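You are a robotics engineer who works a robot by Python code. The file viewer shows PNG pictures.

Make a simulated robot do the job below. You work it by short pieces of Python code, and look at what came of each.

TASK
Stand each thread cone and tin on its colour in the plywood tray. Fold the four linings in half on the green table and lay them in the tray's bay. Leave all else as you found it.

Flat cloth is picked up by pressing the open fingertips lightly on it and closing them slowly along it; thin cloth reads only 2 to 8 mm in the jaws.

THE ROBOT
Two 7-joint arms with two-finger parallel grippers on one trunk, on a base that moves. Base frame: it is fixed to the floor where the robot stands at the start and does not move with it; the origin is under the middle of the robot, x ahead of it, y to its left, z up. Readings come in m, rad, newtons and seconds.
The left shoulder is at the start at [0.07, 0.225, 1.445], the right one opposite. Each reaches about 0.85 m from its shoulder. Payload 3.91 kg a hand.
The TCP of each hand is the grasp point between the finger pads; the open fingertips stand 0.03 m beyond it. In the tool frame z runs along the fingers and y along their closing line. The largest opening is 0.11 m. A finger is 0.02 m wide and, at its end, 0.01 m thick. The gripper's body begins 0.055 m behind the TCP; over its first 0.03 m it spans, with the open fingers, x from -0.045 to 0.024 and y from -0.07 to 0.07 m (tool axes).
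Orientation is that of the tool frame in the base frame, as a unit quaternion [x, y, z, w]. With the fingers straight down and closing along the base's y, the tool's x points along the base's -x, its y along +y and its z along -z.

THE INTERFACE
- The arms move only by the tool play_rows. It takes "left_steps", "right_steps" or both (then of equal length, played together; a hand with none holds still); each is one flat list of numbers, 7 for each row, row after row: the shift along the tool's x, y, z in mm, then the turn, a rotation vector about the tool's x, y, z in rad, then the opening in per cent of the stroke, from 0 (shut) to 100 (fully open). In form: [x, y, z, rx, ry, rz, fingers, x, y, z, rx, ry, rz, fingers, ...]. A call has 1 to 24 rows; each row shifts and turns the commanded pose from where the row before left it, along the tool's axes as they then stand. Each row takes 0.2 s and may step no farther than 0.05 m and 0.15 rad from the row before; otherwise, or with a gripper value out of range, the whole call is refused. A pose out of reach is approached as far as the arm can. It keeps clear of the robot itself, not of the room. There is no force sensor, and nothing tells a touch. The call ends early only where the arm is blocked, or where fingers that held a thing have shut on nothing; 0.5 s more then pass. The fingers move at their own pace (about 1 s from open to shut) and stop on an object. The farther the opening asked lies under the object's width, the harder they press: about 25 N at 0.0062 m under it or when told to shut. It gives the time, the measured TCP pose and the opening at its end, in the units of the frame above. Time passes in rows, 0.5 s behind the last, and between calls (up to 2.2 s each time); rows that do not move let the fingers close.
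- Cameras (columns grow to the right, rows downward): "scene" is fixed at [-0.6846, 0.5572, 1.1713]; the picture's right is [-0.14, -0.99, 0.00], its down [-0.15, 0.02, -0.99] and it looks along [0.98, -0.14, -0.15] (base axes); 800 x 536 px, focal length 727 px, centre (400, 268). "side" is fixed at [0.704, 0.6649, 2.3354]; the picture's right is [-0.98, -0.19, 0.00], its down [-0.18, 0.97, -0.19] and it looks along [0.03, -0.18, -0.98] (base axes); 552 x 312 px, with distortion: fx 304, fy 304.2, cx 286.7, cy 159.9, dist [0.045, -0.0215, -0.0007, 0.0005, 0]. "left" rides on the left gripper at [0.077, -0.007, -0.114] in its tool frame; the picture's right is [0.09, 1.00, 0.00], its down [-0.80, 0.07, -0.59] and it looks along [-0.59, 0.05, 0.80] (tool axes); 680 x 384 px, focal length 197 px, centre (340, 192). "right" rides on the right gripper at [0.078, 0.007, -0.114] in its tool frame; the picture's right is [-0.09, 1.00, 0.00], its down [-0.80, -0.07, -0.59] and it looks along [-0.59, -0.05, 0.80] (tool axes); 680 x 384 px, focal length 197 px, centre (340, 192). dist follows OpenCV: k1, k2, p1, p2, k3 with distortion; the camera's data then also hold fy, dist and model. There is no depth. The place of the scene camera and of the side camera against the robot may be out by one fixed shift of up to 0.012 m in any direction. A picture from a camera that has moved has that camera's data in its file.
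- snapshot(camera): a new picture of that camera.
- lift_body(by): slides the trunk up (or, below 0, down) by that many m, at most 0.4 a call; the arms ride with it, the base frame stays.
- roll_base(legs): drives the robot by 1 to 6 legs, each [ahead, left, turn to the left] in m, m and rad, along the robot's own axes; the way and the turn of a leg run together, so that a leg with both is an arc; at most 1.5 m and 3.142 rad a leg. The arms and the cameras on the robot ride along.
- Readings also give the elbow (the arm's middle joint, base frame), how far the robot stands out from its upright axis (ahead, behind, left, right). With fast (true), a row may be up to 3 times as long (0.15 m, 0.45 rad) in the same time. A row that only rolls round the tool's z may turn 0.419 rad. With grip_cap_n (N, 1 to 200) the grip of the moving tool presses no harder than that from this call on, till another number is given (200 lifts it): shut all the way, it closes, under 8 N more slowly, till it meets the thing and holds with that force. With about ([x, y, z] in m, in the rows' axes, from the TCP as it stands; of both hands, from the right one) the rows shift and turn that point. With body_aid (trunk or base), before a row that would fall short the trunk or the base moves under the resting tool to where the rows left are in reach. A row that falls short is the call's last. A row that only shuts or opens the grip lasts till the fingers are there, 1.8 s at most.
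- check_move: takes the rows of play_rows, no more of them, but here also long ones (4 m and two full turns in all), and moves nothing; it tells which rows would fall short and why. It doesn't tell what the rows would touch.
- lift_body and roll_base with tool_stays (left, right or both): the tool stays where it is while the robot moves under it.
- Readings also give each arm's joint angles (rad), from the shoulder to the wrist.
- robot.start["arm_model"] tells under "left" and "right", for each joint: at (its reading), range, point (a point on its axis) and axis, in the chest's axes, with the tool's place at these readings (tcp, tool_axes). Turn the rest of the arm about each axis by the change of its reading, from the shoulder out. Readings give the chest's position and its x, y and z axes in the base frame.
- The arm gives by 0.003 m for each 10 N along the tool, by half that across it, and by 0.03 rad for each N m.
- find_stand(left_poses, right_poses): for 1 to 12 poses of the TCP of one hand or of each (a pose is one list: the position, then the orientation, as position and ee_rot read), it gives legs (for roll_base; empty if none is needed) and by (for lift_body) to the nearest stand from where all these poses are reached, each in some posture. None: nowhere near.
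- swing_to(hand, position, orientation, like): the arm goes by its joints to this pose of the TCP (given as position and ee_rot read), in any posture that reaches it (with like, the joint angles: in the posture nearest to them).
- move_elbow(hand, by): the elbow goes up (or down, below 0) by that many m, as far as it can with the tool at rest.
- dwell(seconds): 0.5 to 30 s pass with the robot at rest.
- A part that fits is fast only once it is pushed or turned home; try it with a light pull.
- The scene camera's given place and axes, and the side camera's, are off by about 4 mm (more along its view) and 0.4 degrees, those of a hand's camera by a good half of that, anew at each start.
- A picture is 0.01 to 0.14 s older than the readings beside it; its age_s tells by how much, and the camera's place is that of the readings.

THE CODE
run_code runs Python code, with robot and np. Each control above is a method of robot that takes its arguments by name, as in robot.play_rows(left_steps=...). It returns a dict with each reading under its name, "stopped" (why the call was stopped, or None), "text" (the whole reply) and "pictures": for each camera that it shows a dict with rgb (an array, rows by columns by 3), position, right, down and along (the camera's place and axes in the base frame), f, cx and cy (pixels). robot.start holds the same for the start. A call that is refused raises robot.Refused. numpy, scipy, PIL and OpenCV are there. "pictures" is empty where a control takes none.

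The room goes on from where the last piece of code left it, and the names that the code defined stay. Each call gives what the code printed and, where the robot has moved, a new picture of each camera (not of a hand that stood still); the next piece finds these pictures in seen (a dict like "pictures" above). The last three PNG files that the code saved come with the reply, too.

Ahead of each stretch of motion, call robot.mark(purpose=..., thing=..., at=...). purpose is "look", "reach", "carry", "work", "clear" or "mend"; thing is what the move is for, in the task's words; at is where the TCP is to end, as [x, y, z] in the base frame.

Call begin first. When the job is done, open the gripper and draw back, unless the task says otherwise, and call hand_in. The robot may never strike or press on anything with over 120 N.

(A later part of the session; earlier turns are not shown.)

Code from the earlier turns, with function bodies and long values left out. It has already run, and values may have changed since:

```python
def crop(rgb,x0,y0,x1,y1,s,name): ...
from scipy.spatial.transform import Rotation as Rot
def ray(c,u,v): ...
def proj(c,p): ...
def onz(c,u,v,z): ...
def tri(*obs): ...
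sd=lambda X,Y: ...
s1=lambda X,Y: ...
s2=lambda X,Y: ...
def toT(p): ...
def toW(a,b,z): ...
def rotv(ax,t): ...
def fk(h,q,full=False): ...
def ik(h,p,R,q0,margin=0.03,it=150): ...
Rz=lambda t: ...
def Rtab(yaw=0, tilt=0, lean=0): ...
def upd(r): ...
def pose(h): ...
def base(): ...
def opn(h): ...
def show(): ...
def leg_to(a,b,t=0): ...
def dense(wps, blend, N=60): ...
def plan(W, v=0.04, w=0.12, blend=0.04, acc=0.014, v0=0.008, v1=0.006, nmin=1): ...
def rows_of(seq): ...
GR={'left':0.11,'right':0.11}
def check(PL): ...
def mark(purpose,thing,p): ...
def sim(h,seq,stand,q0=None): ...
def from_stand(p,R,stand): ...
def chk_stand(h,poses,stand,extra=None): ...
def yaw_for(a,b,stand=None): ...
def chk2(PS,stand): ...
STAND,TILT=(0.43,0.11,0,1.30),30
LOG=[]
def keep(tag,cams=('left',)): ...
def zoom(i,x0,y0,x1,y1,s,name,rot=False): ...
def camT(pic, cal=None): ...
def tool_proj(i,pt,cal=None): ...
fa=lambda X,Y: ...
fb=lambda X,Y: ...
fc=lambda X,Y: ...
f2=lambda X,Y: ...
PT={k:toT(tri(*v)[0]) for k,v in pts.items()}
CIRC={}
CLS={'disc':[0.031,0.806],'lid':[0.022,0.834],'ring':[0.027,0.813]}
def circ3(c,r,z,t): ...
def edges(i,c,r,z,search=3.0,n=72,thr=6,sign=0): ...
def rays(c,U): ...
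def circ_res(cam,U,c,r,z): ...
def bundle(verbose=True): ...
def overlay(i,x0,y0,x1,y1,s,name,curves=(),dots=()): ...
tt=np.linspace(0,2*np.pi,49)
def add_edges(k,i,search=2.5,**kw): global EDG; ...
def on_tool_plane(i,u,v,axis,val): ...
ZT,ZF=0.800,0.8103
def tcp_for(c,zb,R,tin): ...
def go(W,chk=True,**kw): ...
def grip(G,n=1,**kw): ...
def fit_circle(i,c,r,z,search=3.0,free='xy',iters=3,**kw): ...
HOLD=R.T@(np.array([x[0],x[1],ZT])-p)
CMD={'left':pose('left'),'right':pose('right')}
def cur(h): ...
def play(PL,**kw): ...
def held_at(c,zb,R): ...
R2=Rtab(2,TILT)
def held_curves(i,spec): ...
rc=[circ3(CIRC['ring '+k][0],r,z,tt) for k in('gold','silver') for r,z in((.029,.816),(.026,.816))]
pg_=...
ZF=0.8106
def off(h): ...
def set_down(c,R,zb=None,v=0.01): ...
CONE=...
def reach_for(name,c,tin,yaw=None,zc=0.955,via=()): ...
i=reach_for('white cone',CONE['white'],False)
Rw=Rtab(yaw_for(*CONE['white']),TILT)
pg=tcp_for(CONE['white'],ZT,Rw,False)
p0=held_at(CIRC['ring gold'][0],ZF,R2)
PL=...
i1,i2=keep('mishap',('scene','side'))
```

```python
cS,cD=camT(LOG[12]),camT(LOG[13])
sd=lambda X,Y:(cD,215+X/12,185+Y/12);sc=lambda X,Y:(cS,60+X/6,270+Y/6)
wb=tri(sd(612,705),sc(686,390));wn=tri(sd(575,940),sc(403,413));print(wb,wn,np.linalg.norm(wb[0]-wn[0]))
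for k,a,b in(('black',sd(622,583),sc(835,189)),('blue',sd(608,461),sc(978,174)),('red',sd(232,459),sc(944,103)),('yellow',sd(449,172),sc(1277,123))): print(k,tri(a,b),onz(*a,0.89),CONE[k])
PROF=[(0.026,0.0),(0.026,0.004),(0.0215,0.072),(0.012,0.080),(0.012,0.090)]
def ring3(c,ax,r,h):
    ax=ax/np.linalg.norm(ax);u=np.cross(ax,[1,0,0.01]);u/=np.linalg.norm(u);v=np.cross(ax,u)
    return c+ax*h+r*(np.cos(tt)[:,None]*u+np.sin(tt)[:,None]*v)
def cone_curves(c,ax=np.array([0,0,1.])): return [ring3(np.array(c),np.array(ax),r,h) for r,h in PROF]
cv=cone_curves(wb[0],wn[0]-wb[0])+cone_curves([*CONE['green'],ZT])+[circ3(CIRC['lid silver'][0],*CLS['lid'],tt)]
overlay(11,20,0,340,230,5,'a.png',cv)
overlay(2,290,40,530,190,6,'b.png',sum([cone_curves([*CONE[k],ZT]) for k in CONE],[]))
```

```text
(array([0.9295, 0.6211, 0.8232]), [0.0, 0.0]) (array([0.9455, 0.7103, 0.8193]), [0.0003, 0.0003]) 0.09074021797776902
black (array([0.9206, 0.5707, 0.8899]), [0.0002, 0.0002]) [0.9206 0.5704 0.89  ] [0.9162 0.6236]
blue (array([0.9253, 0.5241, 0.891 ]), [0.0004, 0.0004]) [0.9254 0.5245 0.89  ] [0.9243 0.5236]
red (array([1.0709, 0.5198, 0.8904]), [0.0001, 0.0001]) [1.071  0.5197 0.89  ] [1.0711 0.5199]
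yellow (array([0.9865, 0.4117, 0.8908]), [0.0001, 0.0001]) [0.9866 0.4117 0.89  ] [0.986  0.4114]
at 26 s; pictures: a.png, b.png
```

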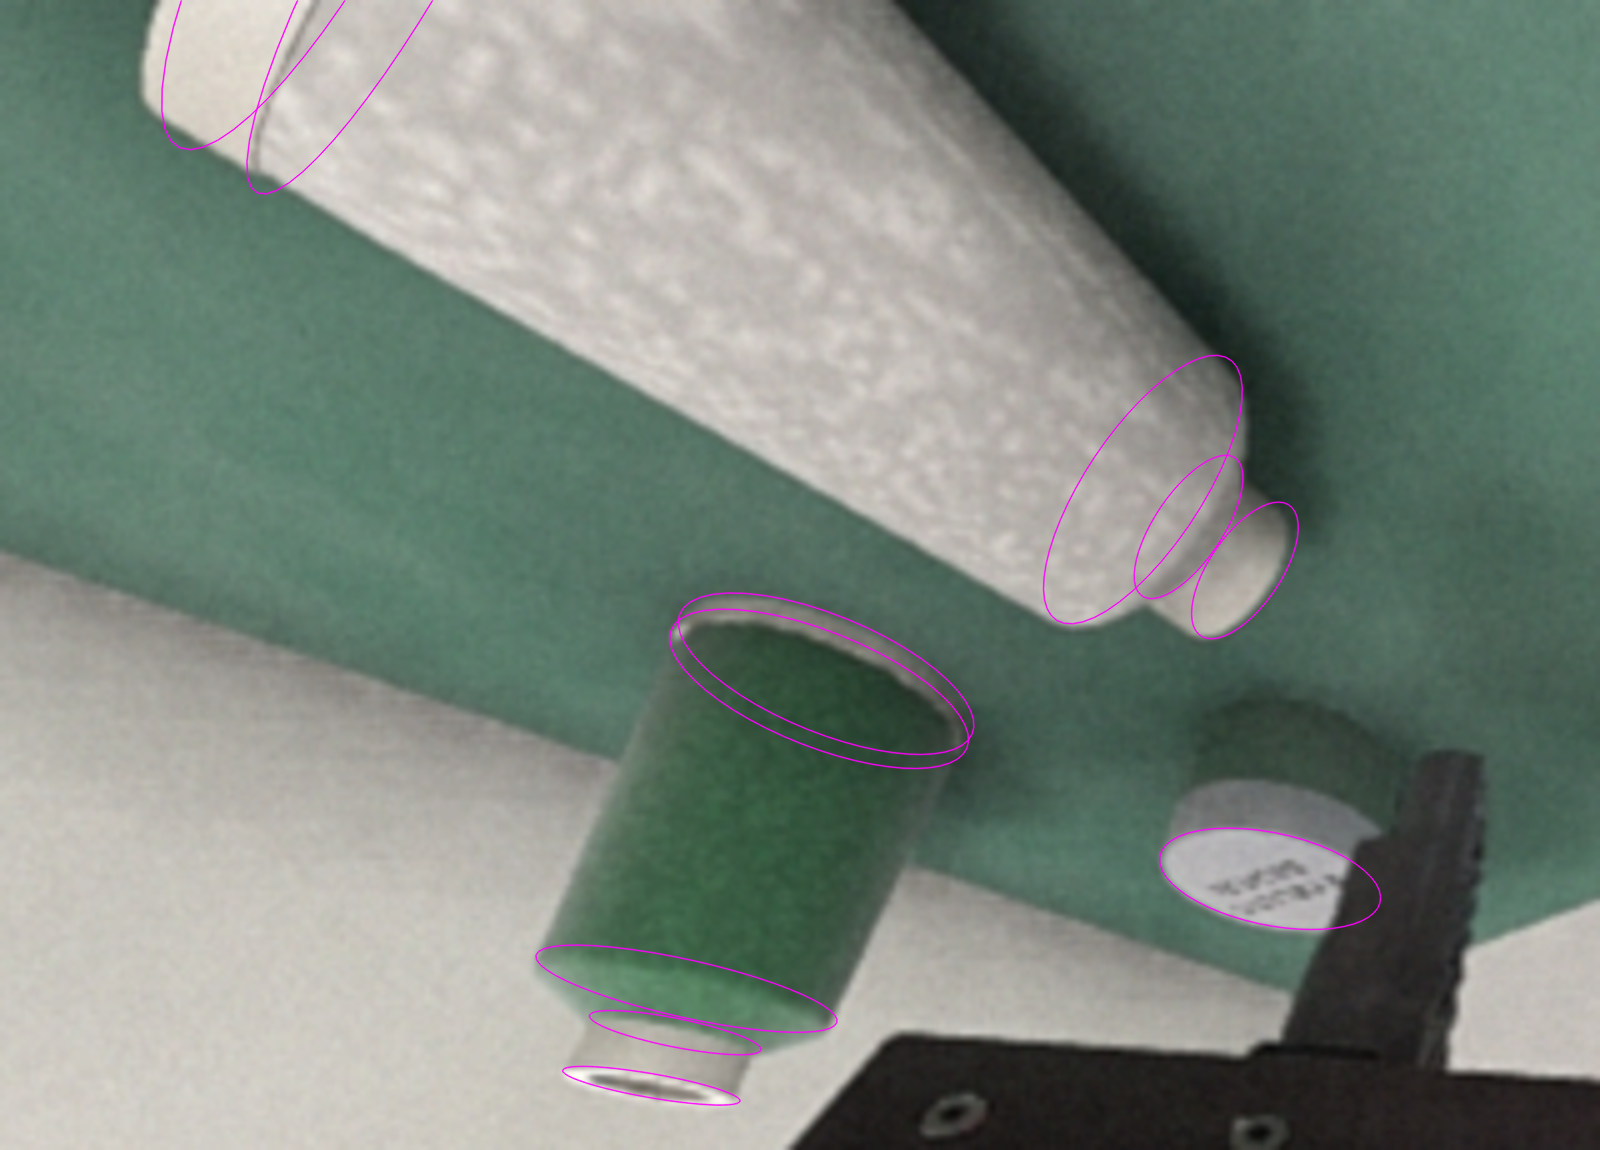

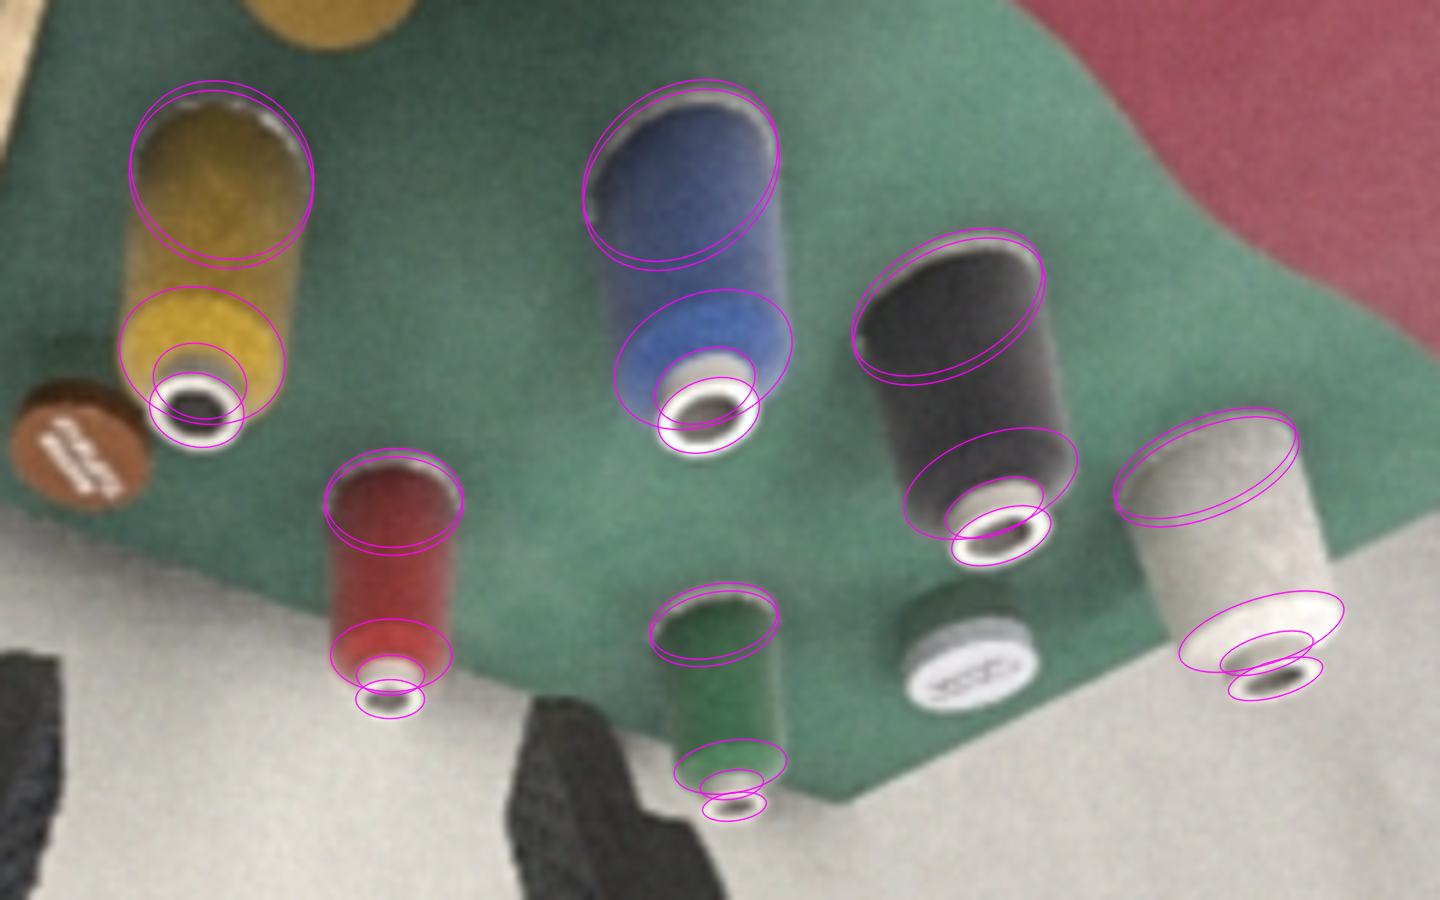

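```python
PROF=[(0.025,0.0),(0.025,0.005),(0.0213,0.073),(0.0117,0.080),(0.0117,0.090)]
CONE['black']=np.array([.9206,.5705]);CONE['blue']=np.array([.9250,.5240])
WB=np.array([.9295,.6205,.8235]);WU=-(wn[0]-wb[0]);WU/=np.linalg.norm(WU);print(WU)
def lying_grip(th,lam,side):
    w=np.array([0,0,-1.]);w=w-WU*(w@WU);w/=np.linalg.norm(w);f=np.cross(w,WU);f*=np.sign(f[0])
    w=w*np.cos(np.radians(lam))+f*np.sin(np.radians(lam));t=np.radians(th)
    z=WU*np.cos(t)+w*np.sin(t);x=(WU*np.sin(t)-w*np.cos(t))*side
    return np.array([x,np.cross(z,x),z]).T
def upright(th,psi,side): return Rtab(psi,th) if side>0 else Rtab(psi-180,-th)
def slerp_seq(ws,n=12):
    out=[]
    for (p0,Ra),(p1,Rb) in zip(ws[:-1],ws[1:]):
        rv=Rot.from_matrix(Ra.T@Rb).as_rotvec()
        for s in np.linspace(0,1,n+1)[1:]: out.append((p0+(p1-p0)*s,Ra@Rot.from_rotvec(rv*s).as_matrix(),0))
    return out
st=(*base(),1.2995);pw=CIRC['disc white'][0]
for side,th,lam in [(-1,70,0),(-1,70,20),(-1,60,20),(-1,80,20),(-1,90,20),(1,55,20),(1,50,20),(1,70,20),(1,90,20)]:
    Rp_=lying_grip(th,lam,side);G=WB-WU*0.055;pp=G-0.015*Rp_[:,2]
    print('side',side,'th',th,'lam',lam,end=' PICK ');Q=sim('left',slerp_seq([pose('left'),(pp+[0,0,.1],Rp_),(pp,Rp_)]),st);print('   q',np.round(Q[-1],2))
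    for psi in(-60,-30,0,30,60):
        Ru=upright(th,psi,side);pu=np.r_[pw,ZF+.055]-0.015*Ru[:,2]
        import io,contextlib
        b=io.StringIO()
        with contextlib.redirect_stdout(b): Q2=sim('left',slerp_seq([(pp,Rp_),(pp+[-.03,0,.12],Rp_),(pu+[-.05,0.1,.09],Ru),(pu+[0,0,.07],Ru),(pu,Ru)]),st,Q[-1])
        print('      psi',psi,b.getvalue().strip()[5:],'end',np.round(Q2[-1],2))
```

```text
.13  1.87  1.08 -0.87 -2.57] elb [0.52 0.3  1.  ] [0.69 0.53 1.18] end [ 0.42  0.25 -0.94  1.23  0.95 -0.87 -2.58]
      psi 60 maxerr 0.0317 qmin [ 0.14  0.06 -1.43  0.12 -0.   -1.96 -2.86] qmax [ 0.93  0.74  1.13  1.76  0.38 -1.51 -1.38] elb [0.56 0.35 1.02] [0.73 0.53 1.18] end [ 0.85  0.2  -1.43  0.92  0.3  -1.58 -1.38]
side -1 th 80 lam 20 PICK left maxerr 0.0 qmin [ 0.37  0.22  0.83  0.39 -1.32 -1.57 -1.93] qmax [ 0.74  0.63  1.18  1.25 -0.04 -1.12 -0.39] elb [0.61 0.4  1.04] [0.67 0.51 1.13]
   q [ 0.64  0.63  0.83  0.39 -0.87 -1.2  -1.93]
      psi -60 maxerr 0.1776 qmin [ 0.62  0.04 -1.34  0.06 -1.44 -1.98 -2.97] qmax [ 1.2   0.63  1.99  1.28 -0.8   1.26 -1.48] elb [0.65 0.35 1.11] [0.77 0.51 1.21] end [ 0.92  0.31 -1.14  0.06 -0.8   1.19 -2.97]
      psi -30 maxerr 0.0006 qmin [ 0.01 -0.23 -0.11  0.44 -1.44 -1.98 -2.97] qmax [ 0.87  0.63  1.75  1.55 -0.51  0.23 -1.48] elb [0.52 0.27 1.01] [0.72 0.51 1.13] end [ 0.14  0.33 -0.11  1.18 -0.51  0.23 -2.97]
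      psi 0 maxerr 0.0002 qmin [-0.22  0.06 -0.26  0.44 -1.44 -1.98 -2.97] qmax [ 0.84  0.63  1.42  1.87  0.23  0.03 -1.48] elb [0.45 0.34 1.  ] [0.71 0.51 1.13] end [ 0.01  0.14 -0.26  1.35  0.23  0.03 -2.95]
      psi 30 maxerr 0.0002 qmin [-0.15  0.15 -1.29  0.44 -1.44 -1.98 -2.62] qmax [ 0.84  0.93  1.42  1.9   1.35 -0.68 -1.48] elb [0.48 0.36 1.02] [0.7  0.55 1.13] end [ 0.52  0.19 -1.29  0.9   1.22 -0.68 -2.37]
      psi 60 maxerr 0.0002 qmin [ 0.08 -0.01 -1.73  0.44 -1.44 -1.98 -1.87] qmax [ 1.02  0.9   1.42  1.78 -0.22 -1.23 -0.73] elb [0.54 0.3  1.03] [0.75 0.55 1.16] end [ 0.94 -0.01 -1.73  0.58 -0.22 -1.63 -0.73]
side -1 th 90 lam 20 PICK left maxerr 0.0 qmin [ 0.35  0.23  0.73  0.75 -1.35 -1.48 -1.69] qmax [ 0.61  0.54  1.04  1.26 -0.02 -1.11 -0.39] elb [0.61 0.4  1.03] [0.65 0.48 1.1 ]
   q [ 0.45  0.54  0.73  0.75 -0.95 -1.11 -1.69]
      psi -60 maxerr 0.0573 qmin [ 0.2  -0.04 -1.11  0.2  -1.44 -1.83 -2.97] qmax [ 1.06  0.8   2.01  1.41 -0.46  1.31 -1.4 ] elb [0.57 0.33 1.03] [0.76 0.53 1.15] end [ 0.81  0.36 -1.11  0.2  -0.46  1.31 -2.72]
      psi -30 maxerr 0.0002 qmin [-0.03 -0.1  -0.19  0.78 -1.44 -1.83 -2.97] qmax [ 0.72  0.53  1.29  1.65 -0.42  0.51 -1.4 ] elb [0.51 0.3  1.  ] [0.69 0.48 1.1 ] end [ 0.18  0.33 -0.19  1.04 -0.42  0.51 -2.97]
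      psi 0 maxerr 0.0002 qmin [-0.27  0.1  -0.26  0.78 -1.44 -1.83 -2.97] qmax [ 0.72  0.53  1.29  1.88  0.26  0.31 -1.4 ] elb [0.44 0.34 1.  ] [0.69 0.48 1.1 ] end [ 0.04  0.1  -0.26  1.21  0.26  0.31 -2.95]
      psi 30 maxerr 0.0002 qmin [-0.2   0.02 -1.24  0.59 -1.44 -1.83 -2.6 ] qmax [ 0.72  0.94  1.29  1.89  1.41 -0.42 -1.4 ] elb [0.47 0.31 1.02] [0.69 0.55 1.12] end [ 0.5   0.02 -1.22  0.59  1.29 -0.42 -2.3 ]
      psi 60 maxerr 0.0039 qmin [ 0.   -0.29 -1.92  0.06 -1.44 -1.94 -1.65] qmax [ 1.09  0.99  1.29  1.8  -0.   -1.14 -0.73] elb [0.52 0.22 1.03] [0.75 0.56 1.18] end [ 0.82 -0.29 -1.92  0.06 -0.   -1.5  -0.85]
side 1 th 55 lam 20 PICK left maxerr 0.0539 qmin [ 0.42  0.27  0.86  0.2   0.01 -1.82 -0.26] qmax [ 0.98  0.72  1.18  1.16  0.25 -1.2   0.33] elb [0.63 0.41 1.05] [0.69 0.53 1.19]
   q [ 0.76  0.6   1.18  0.31  0.01 -1.68  0.27]
      psi -60 maxerr 0.055 qmin [ 0.77  0.34 -0.36  0.06 -1.44 -1.81 -0.54] qmax [1.11 0.84 1.27 0.31 0.01 0.04 1.1 ] elb [0.65 0.41 1.14] [0.76 0.56 1.2 ] end [ 1.    0.34 -0.36  0.06 -1.24  0.04 -0.31]
      psi -30 maxerr 0.0482 qmin [ 0.33 -0.37  0.73  0.06 -1.44 -1.98 -0.53] qmax [ 0.99  0.84  1.59  1.54  0.01 -0.89  1.34] elb [0.61 0.22 1.03] [0.73 0.56 1.2 ] end [ 0.33 -0.31  0.73  1.33 -0.78 -0.89 -0.53]
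      psi 0 maxerr 0.0482 qmin [-0.07 -0.14 -0.2   0.06 -1.44 -1.98  0.17] qmax [ 0.99  0.84  1.43  1.88  0.08 -0.62  1.4 ] elb [0.5  0.29 1.  ] [0.72 0.56 1.2 ] end [ 0.07  0.13 -0.2   1.51  0.08 -0.62  0.18]
      psi 30 maxerr 0.0482 qmin [ 0.08 -0.03 -1.38  0.06 -1.44 -1.98  0.27] qmax [ 0.99  0.92  1.39  1.86  0.32 -1.19  1.52] elb [0.54 0.33 1.02] [0.72 0.56 1.2 ] end [ 0.75  0.53 -1.38  1.36  0.32 -1.22  1.46]
      psi 60 maxerr 0.0482 qmin [ 0.32  0.04 -1.26  0.06 -1.44 -1.98  0.27] qmax [ 0.99  0.84  1.36  1.63  0.01 -1.53  2.54] elb [0.61 0.35 1.04] [0.74 0.56 1.2 ] end [ 0.91  0.2  -1.26  0.9  -0.66 -1.53  2.54]
side 1 th 50 lam 20 PICK left maxerr 0.0696 qmin [ 0.43  0.27  0.86  0.2   0.01 -1.89 -0.27] qmax [ 0.99  0.7   1.22  1.16  0.23 -1.21  0.33] elb [0.63 0.41 1.05] [0.69 0.52 1.19]
   q [ 0.75  0.6   1.22  0.31  0.01 -1.76  0.26]
      psi -60 maxerr 0.0641 qmin [ 0.7  -0.34  1.06  0.14 -1.44 -1.98 -1.21] qmax [ 0.97  0.75  1.62  1.3   0.01 -1.44  0.92] elb [0.67 0.24 1.08] [0.75 0.54 1.19] end [ 0.7  -0.23  1.12  0.96 -0.83 -1.44 -1.08]
      psi -30 maxerr 0.0641 qmin [ 0.32 -0.37  0.64  0.21 -1.44 -1.98 -0.5 ] qmax [ 0.96  0.75  1.48  1.56  0.01 -0.96  1.2 ] elb [0.61 0.23 1.03] [0.73 0.54 1.19] end [ 0.32 -0.28  0.64  1.35 -0.7  -0.96 -0.5 ]
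      psi 0 maxerr 0.0641 qmin [ 0.07 -0.37  0.06  0.21 -0.31 -1.98 -1.35] qmax [ 1.02  0.75  1.21  1.88  1.44 -0.72  0.31] elb [0.54 0.22 1.01] [0.72 0.54 1.19] end [ 0.1  -0.22  0.12  1.51  0.09 -0.72 -0.3 ]
      psi 30 maxerr 0.0641 qmin [ 0.15 -0.37 -0.1   0.21  0.01 -1.98 -1.03] qmax [ 1.03  0.75  1.21  1.79  1.44 -0.48  0.31] elb [0.56 0.21 1.03] [0.72 0.54 1.19] end [ 0.25 -0.35 -0.04  1.3   0.82 -0.48 -0.29]
      psi 60 maxerr 0.0641 qmin [ 0.21  0.06 -1.19  0.21 -0.01 -1.98  0.27] qmax [ 0.96  0.75  1.21  1.72  0.23 -1.55  1.7 ] elb [0.58 0.35 1.02] [0.72 0.54 1.19] end [ 0.78  0.24 -1.19  1.02  0.22 -1.55  1.7 ]
side 1 th 70 lam 20 PICK left maxerr 0.0021 qmin [ 0.41  0.25  0.85  0.12 -0.   -1.8  -0.26] qmax [ 0.87  0.67  1.03  1.18  0.38 -1.18  0.3 ] elb [0.63 0.41 1.04] [0.69 0.52 1.16]
   q [ 0.86  0.67  1.01  0.12 -0.   -1.37  0.3 ]
      psi -60 maxerr 0.0002 qmin [ 0.71 -0.37  1.04  0.32 -0.63 -1.98 -1.91] qmax [ 1.06  0.59  1.82  1.41  0.07 -1.48  0.29] elb [0.68 0.23 1.09] [0.76 0.5  1.15] end [ 0.88 -0.24  1.63  0.86 -0.41 -1.59 -1.78]
      psi -30 maxerr 0.0161 qmin [ 0.37 -0.37  0.91  0.32 -1.44 -1.93 -1.08] qmax [ 1.2   0.59  2.2   1.66  0.07 -0.65  0.29] elb [0.62 0.23 1.03] [0.76 0.5  1.19] end [ 0.37 -0.3   0.92  1.18 -1.   -0.65 -0.59]
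      psi 0 maxerr 0.0002 qmin [-0.02 -0.37  0.25  0.32 -0.63 -1.93 -0.38] qmax [ 0.81  0.59  1.07  1.87  0.07 -0.24  0.29] elb [0.51 0.21 1.01] [0.68 0.5  1.14] end [ 0.03 -0.32  0.3   1.45 -0.17 -0.24 -0.37]
      psi 30 maxerr 0.0002 qmin [-0.07 -0.1  -0.65  0.32 -0.01 -1.93  0.12] qmax [ 0.81  0.59  1.07  1.89  1.08 -0.4   0.41] elb [0.5 0.3 1. ] [0.68 0.5  1.14] end [ 0.27  0.03 -0.64  1.14  1.   -0.4   0.31]
      psi 60 maxerr 0.0002 qmin [ 0.08  0.06 -1.73  0.32  0.03 -1.93  0.27] qmax [ 1.04  0.82  1.07  1.78  0.56 -1.44  1.8 ] elb [0.54 0.33 1.01] [0.75 0.53 1.17] end [ 0.88  0.11 -1.63  0.77  0.39 -1.61  1.8 ]
side 1 th 90 lam 20 PICK left maxerr 0.0002 qmin [ 0.4   0.22  0.83  0.94  0.15 -1.64 -0.26] qmax [ 0.63  0.25  1.01  1.21  0.48 -1.16  0.08] elb [0.62 0.4  1.04] [0.68 0.41 1.07]
   q [ 0.63  0.22  1.01  0.94  0.38 -1.36  0.03]
      psi -60 maxerr 0.0217 qmin [ 0.52 -0.23  0.83  0.42 -0.26 -1.98 -2.31] qmax [ 1.15  0.24  2.04  1.62  0.49 -1.39  0.06] elb [0.65 0.27 1.05] [0.77 0.41 1.17] end [ 0.89  0.02  1.91  0.42 -0.04 -1.61 -2.28]
      psi -30 maxerr 0.0334 qmin [ 0.52 -0.37  0.83  0.82 -1.44 -1.79 -1.52] qmax [ 1.31  0.24  2.54  1.75  0.49 -1.32  0.06] elb [0.65 0.23 1.05] [0.78 0.41 1.21] end [ 0.9  -0.27  2.25  0.82 -1.09 -1.32 -1.52]
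      psi 0 maxerr 0.0002 qmin [-0.05 -0.37  0.38  0.98 -0.63 -1.75 -0.43] qmax [0.62 0.24 1.06 1.87 0.49 0.27 0.23] elb [0.5  0.22 1.01] [0.68 0.41 1.07] end [ 0.07 -0.29  0.4   1.19 -0.4   0.27 -0.43]
      psi 30 maxerr 0.0002 qmin [-0.1  -0.37 -0.04  0.96  0.33 -1.75 -0.29] qmax [0.62 0.24 1.   1.88 0.6  0.54 0.06] elb [0.49 0.21 1.01] [0.68 0.41 1.07] end [ 0.2  -0.36  0.06  0.96  0.58  0.54 -0.09]
      psi 60 maxerr 0.0664 qmin [ 0.09 -0.37 -0.49  0.39  0.4  -1.75  0.03] qmax [0.63 0.41 1.   1.75 1.44 0.38 0.44] elb [0.54 0.21 1.01] [0.68 0.43 1.09] end [ 0.58 -0.37 -0.07  0.46  1.38  0.38  0.41]
at 26 s; pictures: none, as the robot has not moved
```

```python
add_edges('lid silver',11,1.5);c=fit_circle(11,CIRC['lid silver'][0],*CLS['lid'],search=1.5)[0][:2];print(c,CIRC['lid silver'][0])
c=(c+CIRC['lid silver'][0])/2
R1=Rtab(36,TILT);pg=tcp_for(c,ZT,R1,True);p,R=CMD['left']
mark('reach','silver tin',pg)
go({'left':[(p+[0.015,0,0.022],R,0.05),(pg+[0,0,0.048],R1,0.062)]},v=0.022,blend=0.015)
pg=pg-off('left')*0.7
go({'left':[(pg,R1,0.062)]},v=0.015)
grip({'left':0.034},grip_cap_n=15);i=keep('silver gripped')[0];show()
x,e,U=fit_circle(i,c,*CLS['lid'],search=2);print(x,e)
p,R=pose('left');HOLD=R.T@(np.array([x[0],x[1],ZT])-p);print(HOLD)
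overlay(i,280,100,400,210,8,'a.png',[circ3(x[:2],x[3],x[2],tt),circ3(x[:2],0.0222,0.8,tt)],[U])
```

```text
[1.0077 0.7549] [1.0075 0.7543]
left rows 6 err mm [-1.3  0.3  1.3] rot [-0.004 -0.003  0.003] open 0.0606
left rows 4 err mm [-0.1  0.3  0.6] rot [-0.003 -0.003  0.002] open 0.0606
grip {'left': 0.045} None
left [1.0004 0.7494 0.8414] z [ 0.4035  0.2952 -0.866 ] y [-0.59    0.8074  0.0003] open 0.045 q [ 0.58  0.36  0.74  0.78  0.07 -0.92 -0.28] elb [0.67   0.4419 1.077 ]
right [ 0.8893 -0.2169  0.9799] z [ 0.454  -0.2085 -0.8663] y [0.4185 0.9082 0.0007] open 0.11 q [-0.21  0.18  0.11  2.22 -0.   -1.54  0.41] elb [ 0.4671 -0.1824  1.007 ]
base [0.4341 0.0951 0.005 ] chest z 1.2994 stopped None t 29.7
[1.0086 0.7552 0.8344 0.023 ] 0.34
[ 0.012  -0.0002  0.0409]
at 30 s; pictures: scene, left, side, a.png
```

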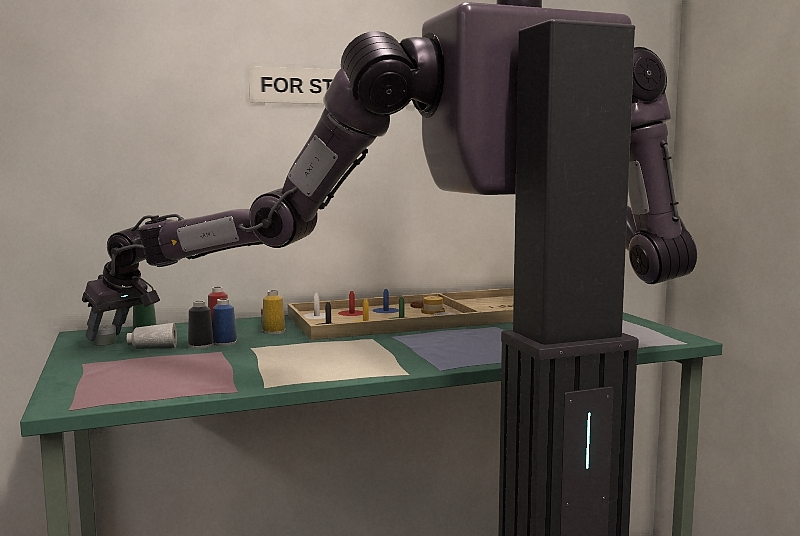

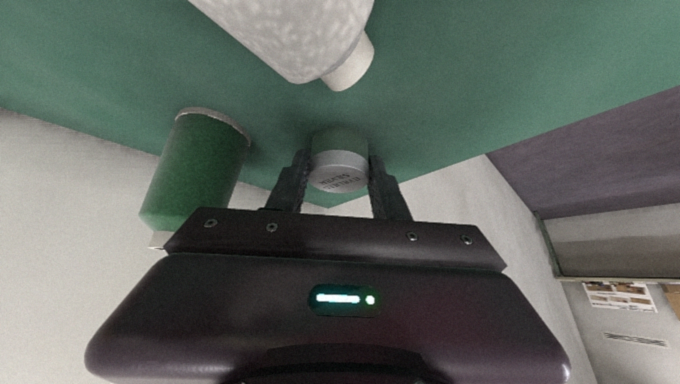

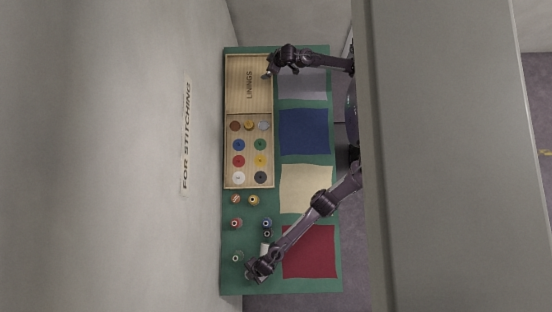

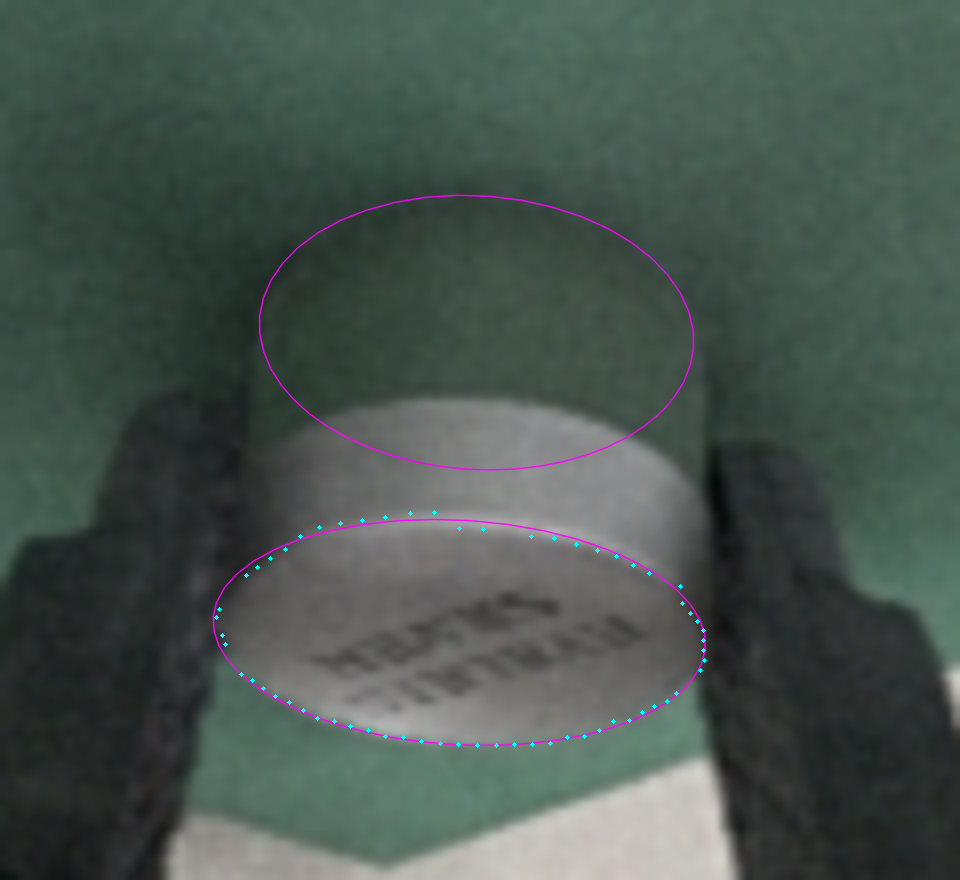

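```python
HOLD[1]=0.0002
def carry(name,c,yaw,zcar,zhov,tilt=None,Rf=None,via=()):
    R2=Rtab(yaw,TILT if tilt is None else tilt) if Rf is None else Rf;g=GR['left'];p,R=CMD['left'];zb=(p+R@HOLD)[2]
    mark('carry',name,held_at(c,ZF,R2))
    go({'left':[(p+[0,0,zcar-zb],R,g)]+list(via)+[(held_at(c,zcar,R2),R2,g),(held_at(c,zhov,R2),R2,g)]},v=[0.024]+[0.04]*(1+len(via))+[0.02],blend=[0.025]+[0.06]*len(via)+[0.035],acc=0.009)
    i=keep(name+' over place')[0];show();return R2,i
R2,i=carry('silver tin',CIRC['ring silver'][0],-2,0.925,ZF+0.026)
rc=[circ3(CIRC['ring silver'][0],r,z,tt) for r,z in((.029,.8168),(.026,.8168))]
overlay(i,270,60,410,200,7,'a.png',rc+held_curves(i,[(.0222,0),(.023,.034)]))
```

```text
left rows 30 err mm [ 0.1 -0.2 -1.5] rot [ 0.004 -0.005 -0.002] open 0.045
left [0.9246 0.0276 0.8765] z [ 0.5039 -0.0146 -0.8636] y [0.0366 0.9993 0.0044] open 0.045 q [ 0.38  0.06 -1.1   1.52  0.47 -1.36  0.6 ] elb [0.6273 0.3243 1.024 ]
right [ 0.8892 -0.2188  0.9793] z [ 0.453  -0.2061 -0.8674] y [0.418  0.9084 0.0024] open 0.11 q [-0.21  0.18  0.11  2.22 -0.   -1.54  0.41] elb [ 0.4671 -0.1824  1.007 ]
base [0.4341 0.0951 0.005 ] chest z 1.2994 stopped None t 37.4
at 37 s; pictures: scene, left, side, a.png
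```

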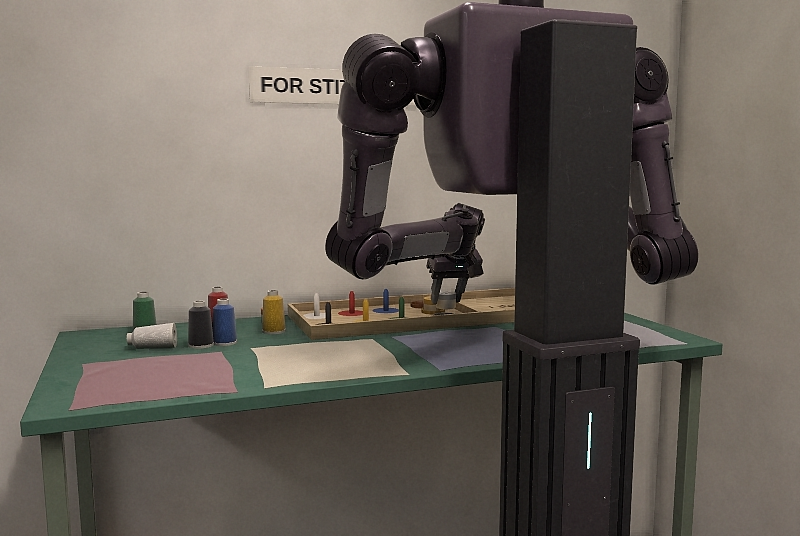

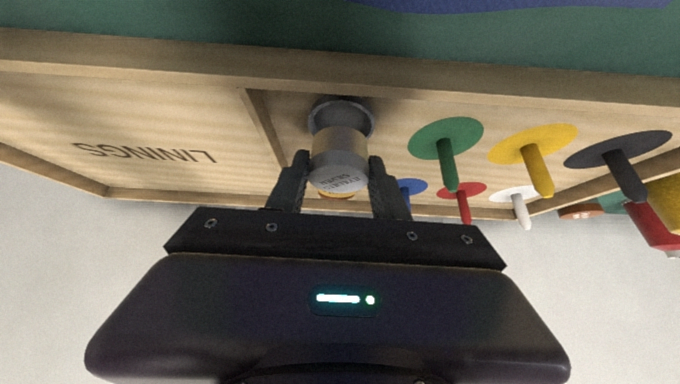

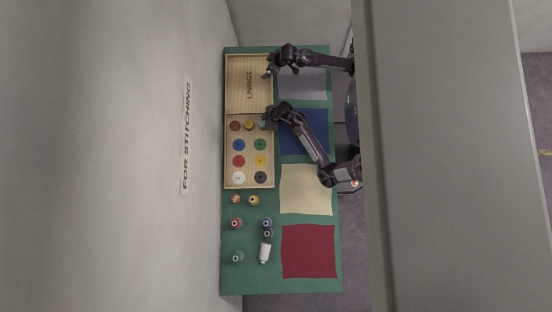

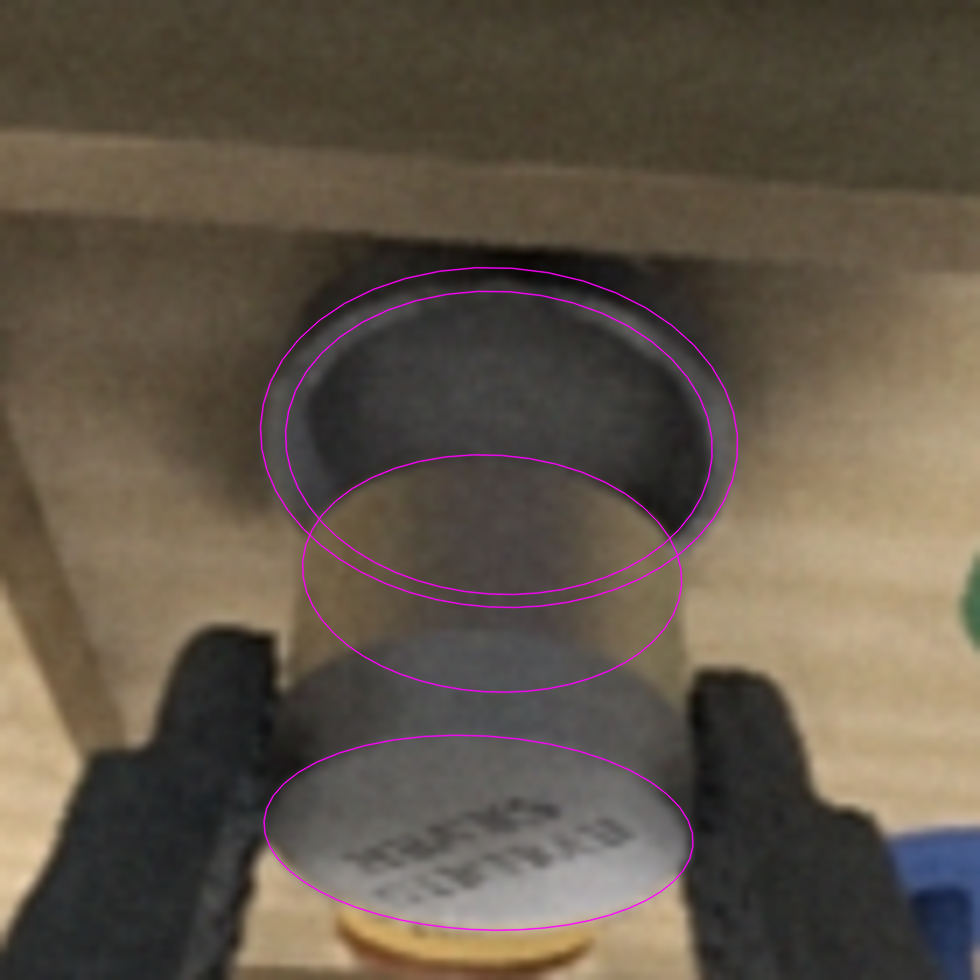

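```python
set_down(np.array([0.9355,0.0276]),R2)
mark('clear','silver tin',CMD['left'][0]+[0,0,0.1]);grip({'left':0.062})
def tcp_for(c,zb,R,tin):
    hG,d=(0.0255,0.0185) if tin else (0.058,0.006)
    return np.array([c[0],c[1],zb+hG])-d*R[:,2]
def hover(name,c,tin,R,zc=0.975,zh=0.94,g=None,via=()):
    pg=tcp_for(c,ZT,R,tin);p,R0_=CMD['left'];g=g or (0.062 if tin else 0.07)
    mark('reach',name,pg)
    go({'left':[(np.r_[p[:2],zc],R0_,GR['left'])]+list(via)+[(np.r_[pg[:2],zc],R,g),(np.r_[pg[:2],zh],R,g)]},v=[0.028]+[0.044]*(1+len(via))+[0.02],blend=[0.03]+[0.06]*len(via)+[0.04],acc=0.01)
    i=keep(name+' hover')[0];show();return i
R1=Rtab(yaw_for(*CONE['yellow']),TILT)
i=hover('yellow cone',CONE['yellow'],False,R1)
overlay(i,260,60,420,210,6,'a.png',cone_curves([*CONE['yellow'],ZT]))
```

```text
left rows 3 err mm [ 0.5 -0.3 -0.9] rot [ 0.002 -0.005 -0.   ] open 0.045
thing at [0.9361 0.0275 0.8105] target [0.9355 0.0276]
grip {'left': 0.0619} None
left rows 17 err mm [-1.5 -0.6  1. ] rot [ 0.002 -0.006 -0.002] open 0.069
left [0.9818 0.4097 0.941 ] z [ 0.4716  0.182  -0.8628] y [-0.3597  0.933   0.0002] open 0.069 q [ 0.07  0.14 -0.03  1.84  0.4  -1.4   0.  ] elb [0.548  0.3649 1.005 ]
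right [ 0.8891 -0.218   0.9795] z [ 0.453  -0.2061 -0.8674] y [0.418  0.9084 0.0024] open 0.11 q [-0.21  0.18  0.11  2.22 -0.   -1.54  0.41] elb [ 0.4671 -0.1824  1.007 ]
base [0.4341 0.0951 0.005 ] chest z 1.2994 stopped None t 44.3
at 44 s; pictures: scene, left, side, a.png
```

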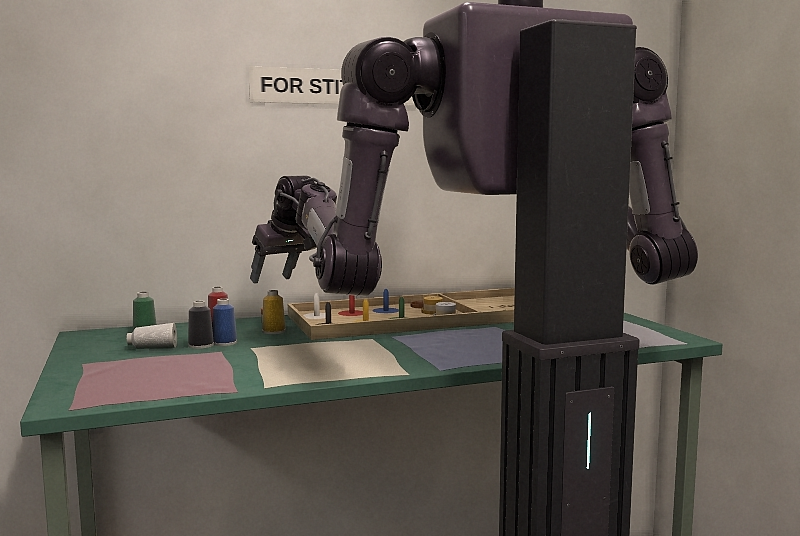

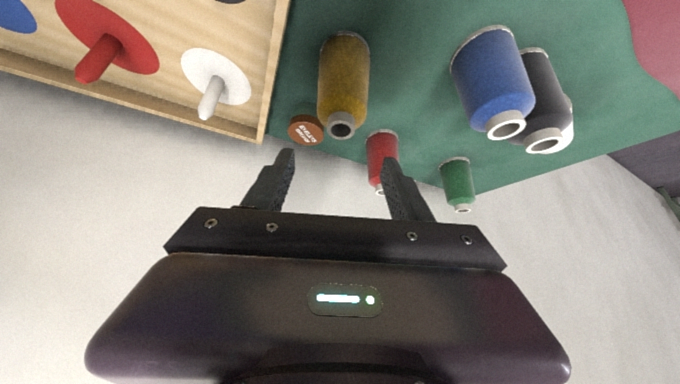

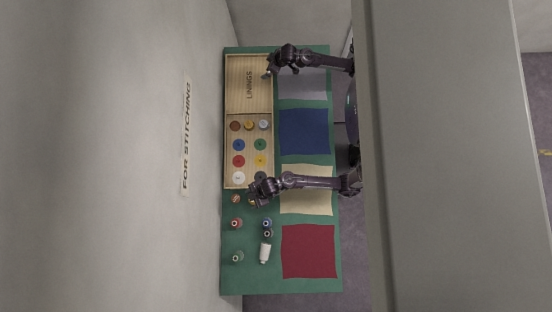

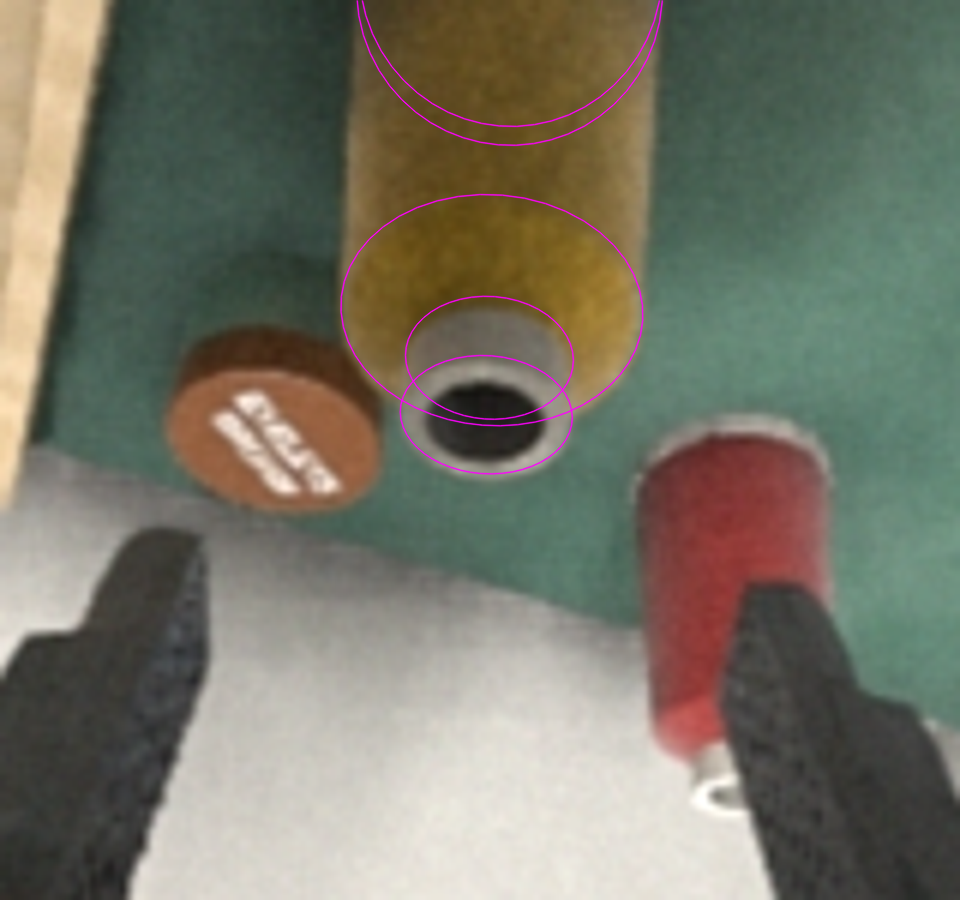

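```python
def fit_neck(i,c,z=0.8905,search=3.0,free='xy'):
    return fit_circle(i,c,0.0078,z,search=search,free=free,n=36,sign=1)
x,e,U=fit_neck(i,CONE['yellow'],free='r');print(x,e)
for k in('blue','black'): print(k,fit_neck(i,CONE[k])[:2],CONE[k])
print('brown',fit_circle(i,CIRC['lid brown'][0],*CLS['lid'],search=1.5)[:2],CIRC['lid brown'][0])
CONE['yellow']=x[:2].copy()
pg=tcp_for(CONE['yellow'],ZT,R1,False)-off('left')*0.7
go({'left':[(pg,R1,GR['left'])]},v=0.016);i=keep('yellow around')[0];show()
overlay(i,260,70,420,220,6,'a.png',cone_curves([*CONE['yellow'],ZT]))
```

```text
[0.9866 0.4115 0.8905 0.008 ] 0.06
blue (array([0.9247, 0.5235, 0.8905, 0.0078]), 0.12) [0.925 0.524]
black (array([0.9202, 0.5709, 0.8905, 0.0078]), 0.13) [0.9206 0.5705]
brown (array([1.0748, 0.4018, 0.8344, 0.023 ]), 0.16) [1.0749 0.4016]
left rows 6 err mm [-1.6 -0.1  0.5] rot [ 0.002 -0.006 -0.002] open 0.069
left [0.9832 0.4107 0.863 ] z [ 0.4716  0.182  -0.8628] y [-0.3597  0.933   0.0002] open 0.069 q [ 0.03  0.04  0.04  1.67  0.33 -1.18 -0.  ] elb [0.5368 0.3366 1.001 ]
right [ 0.8892 -0.2181  0.9795] z [ 0.453  -0.2061 -0.8674] y [0.418  0.9084 0.0024] open 0.11 q [-0.21  0.18  0.11  2.22 -0.   -1.54  0.41] elb [ 0.4671 -0.1824  1.007 ]
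base [0.4341 0.0951 0.005 ] chest z 1.2994 stopped None t 45.9
at 46 s; pictures: scene, left, side, a.png
```

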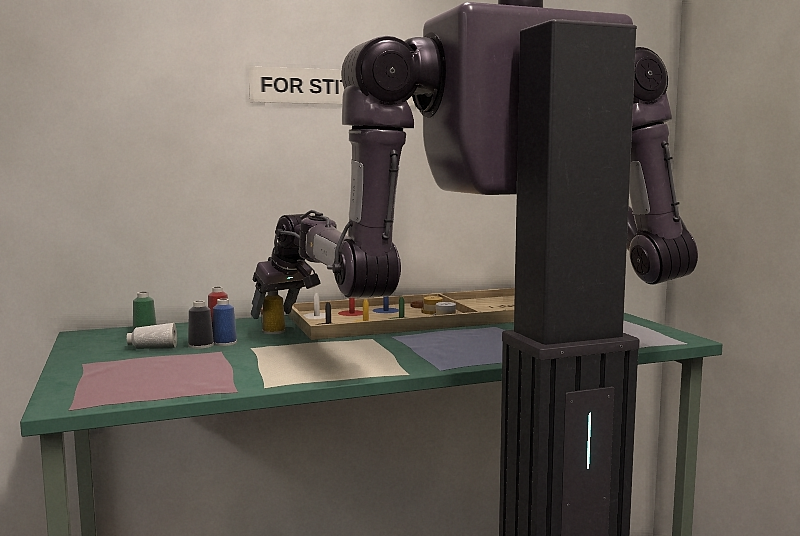

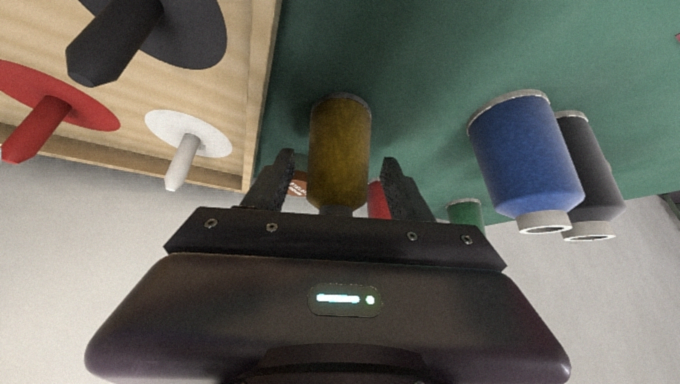

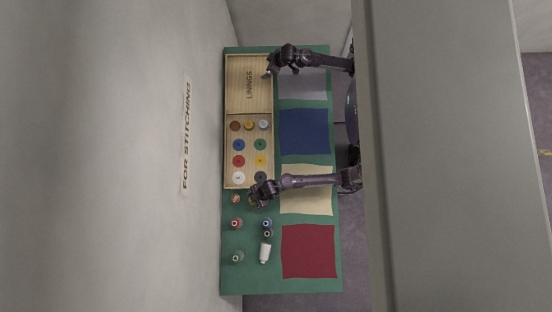

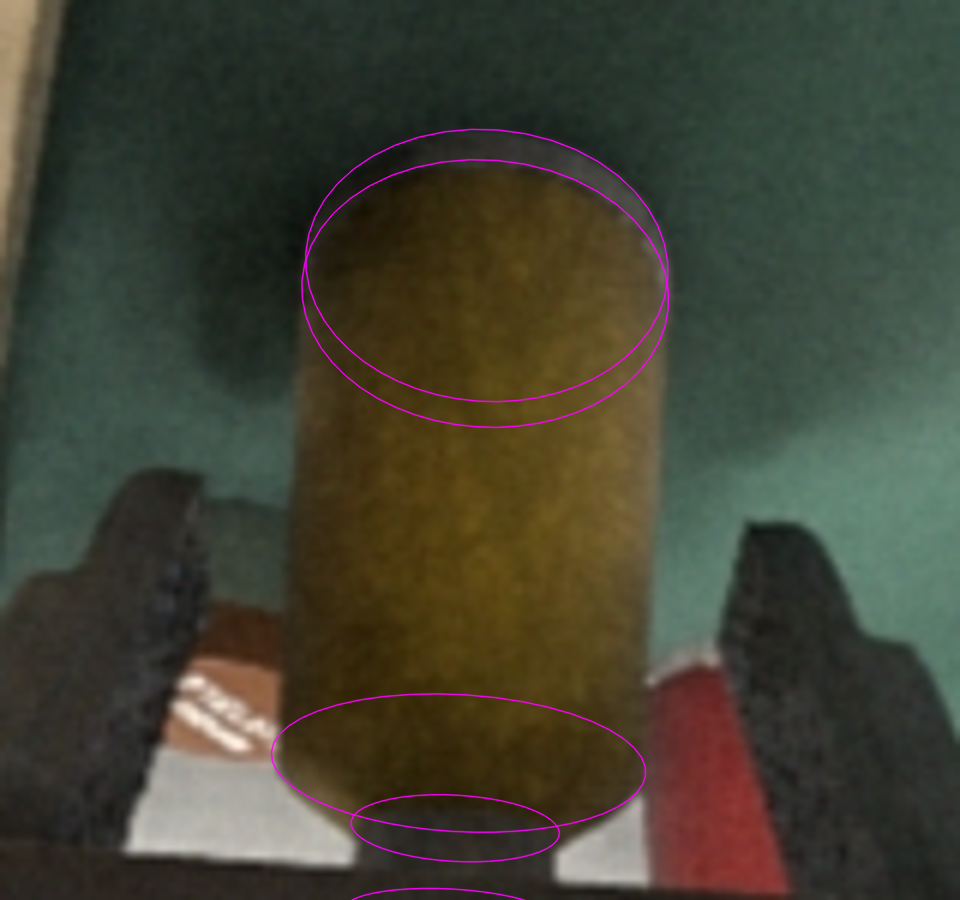

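```python
grip({'left':0.036},grip_cap_n=7.5);i=keep('yellow gripped')[0];show()
overlay(i,260,70,420,220,6,'a.png',cone_curves([*CONE['yellow'],ZT]))
```

```text
grip {'left': 0.0462} None
left [0.9833 0.4108 0.8627] z [ 0.4643  0.1834 -0.8665] y [-0.3602  0.9328  0.0044] open 0.0462 q [ 0.04  0.05  0.04  1.66  0.34 -1.18 -0.  ] elb [0.5382 0.3383 1.001 ]
right [ 0.8892 -0.218   0.9795] z [ 0.453  -0.2061 -0.8674] y [0.418  0.9084 0.0024] open 0.11 q [-0.21  0.18  0.11  2.22 -0.   -1.54  0.41] elb [ 0.4671 -0.1824  1.007 ]
base [0.4341 0.0951 0.005 ] chest z 1.2993 stopped None t 48.3
at 48 s; pictures: scene, left, side, a.png
```

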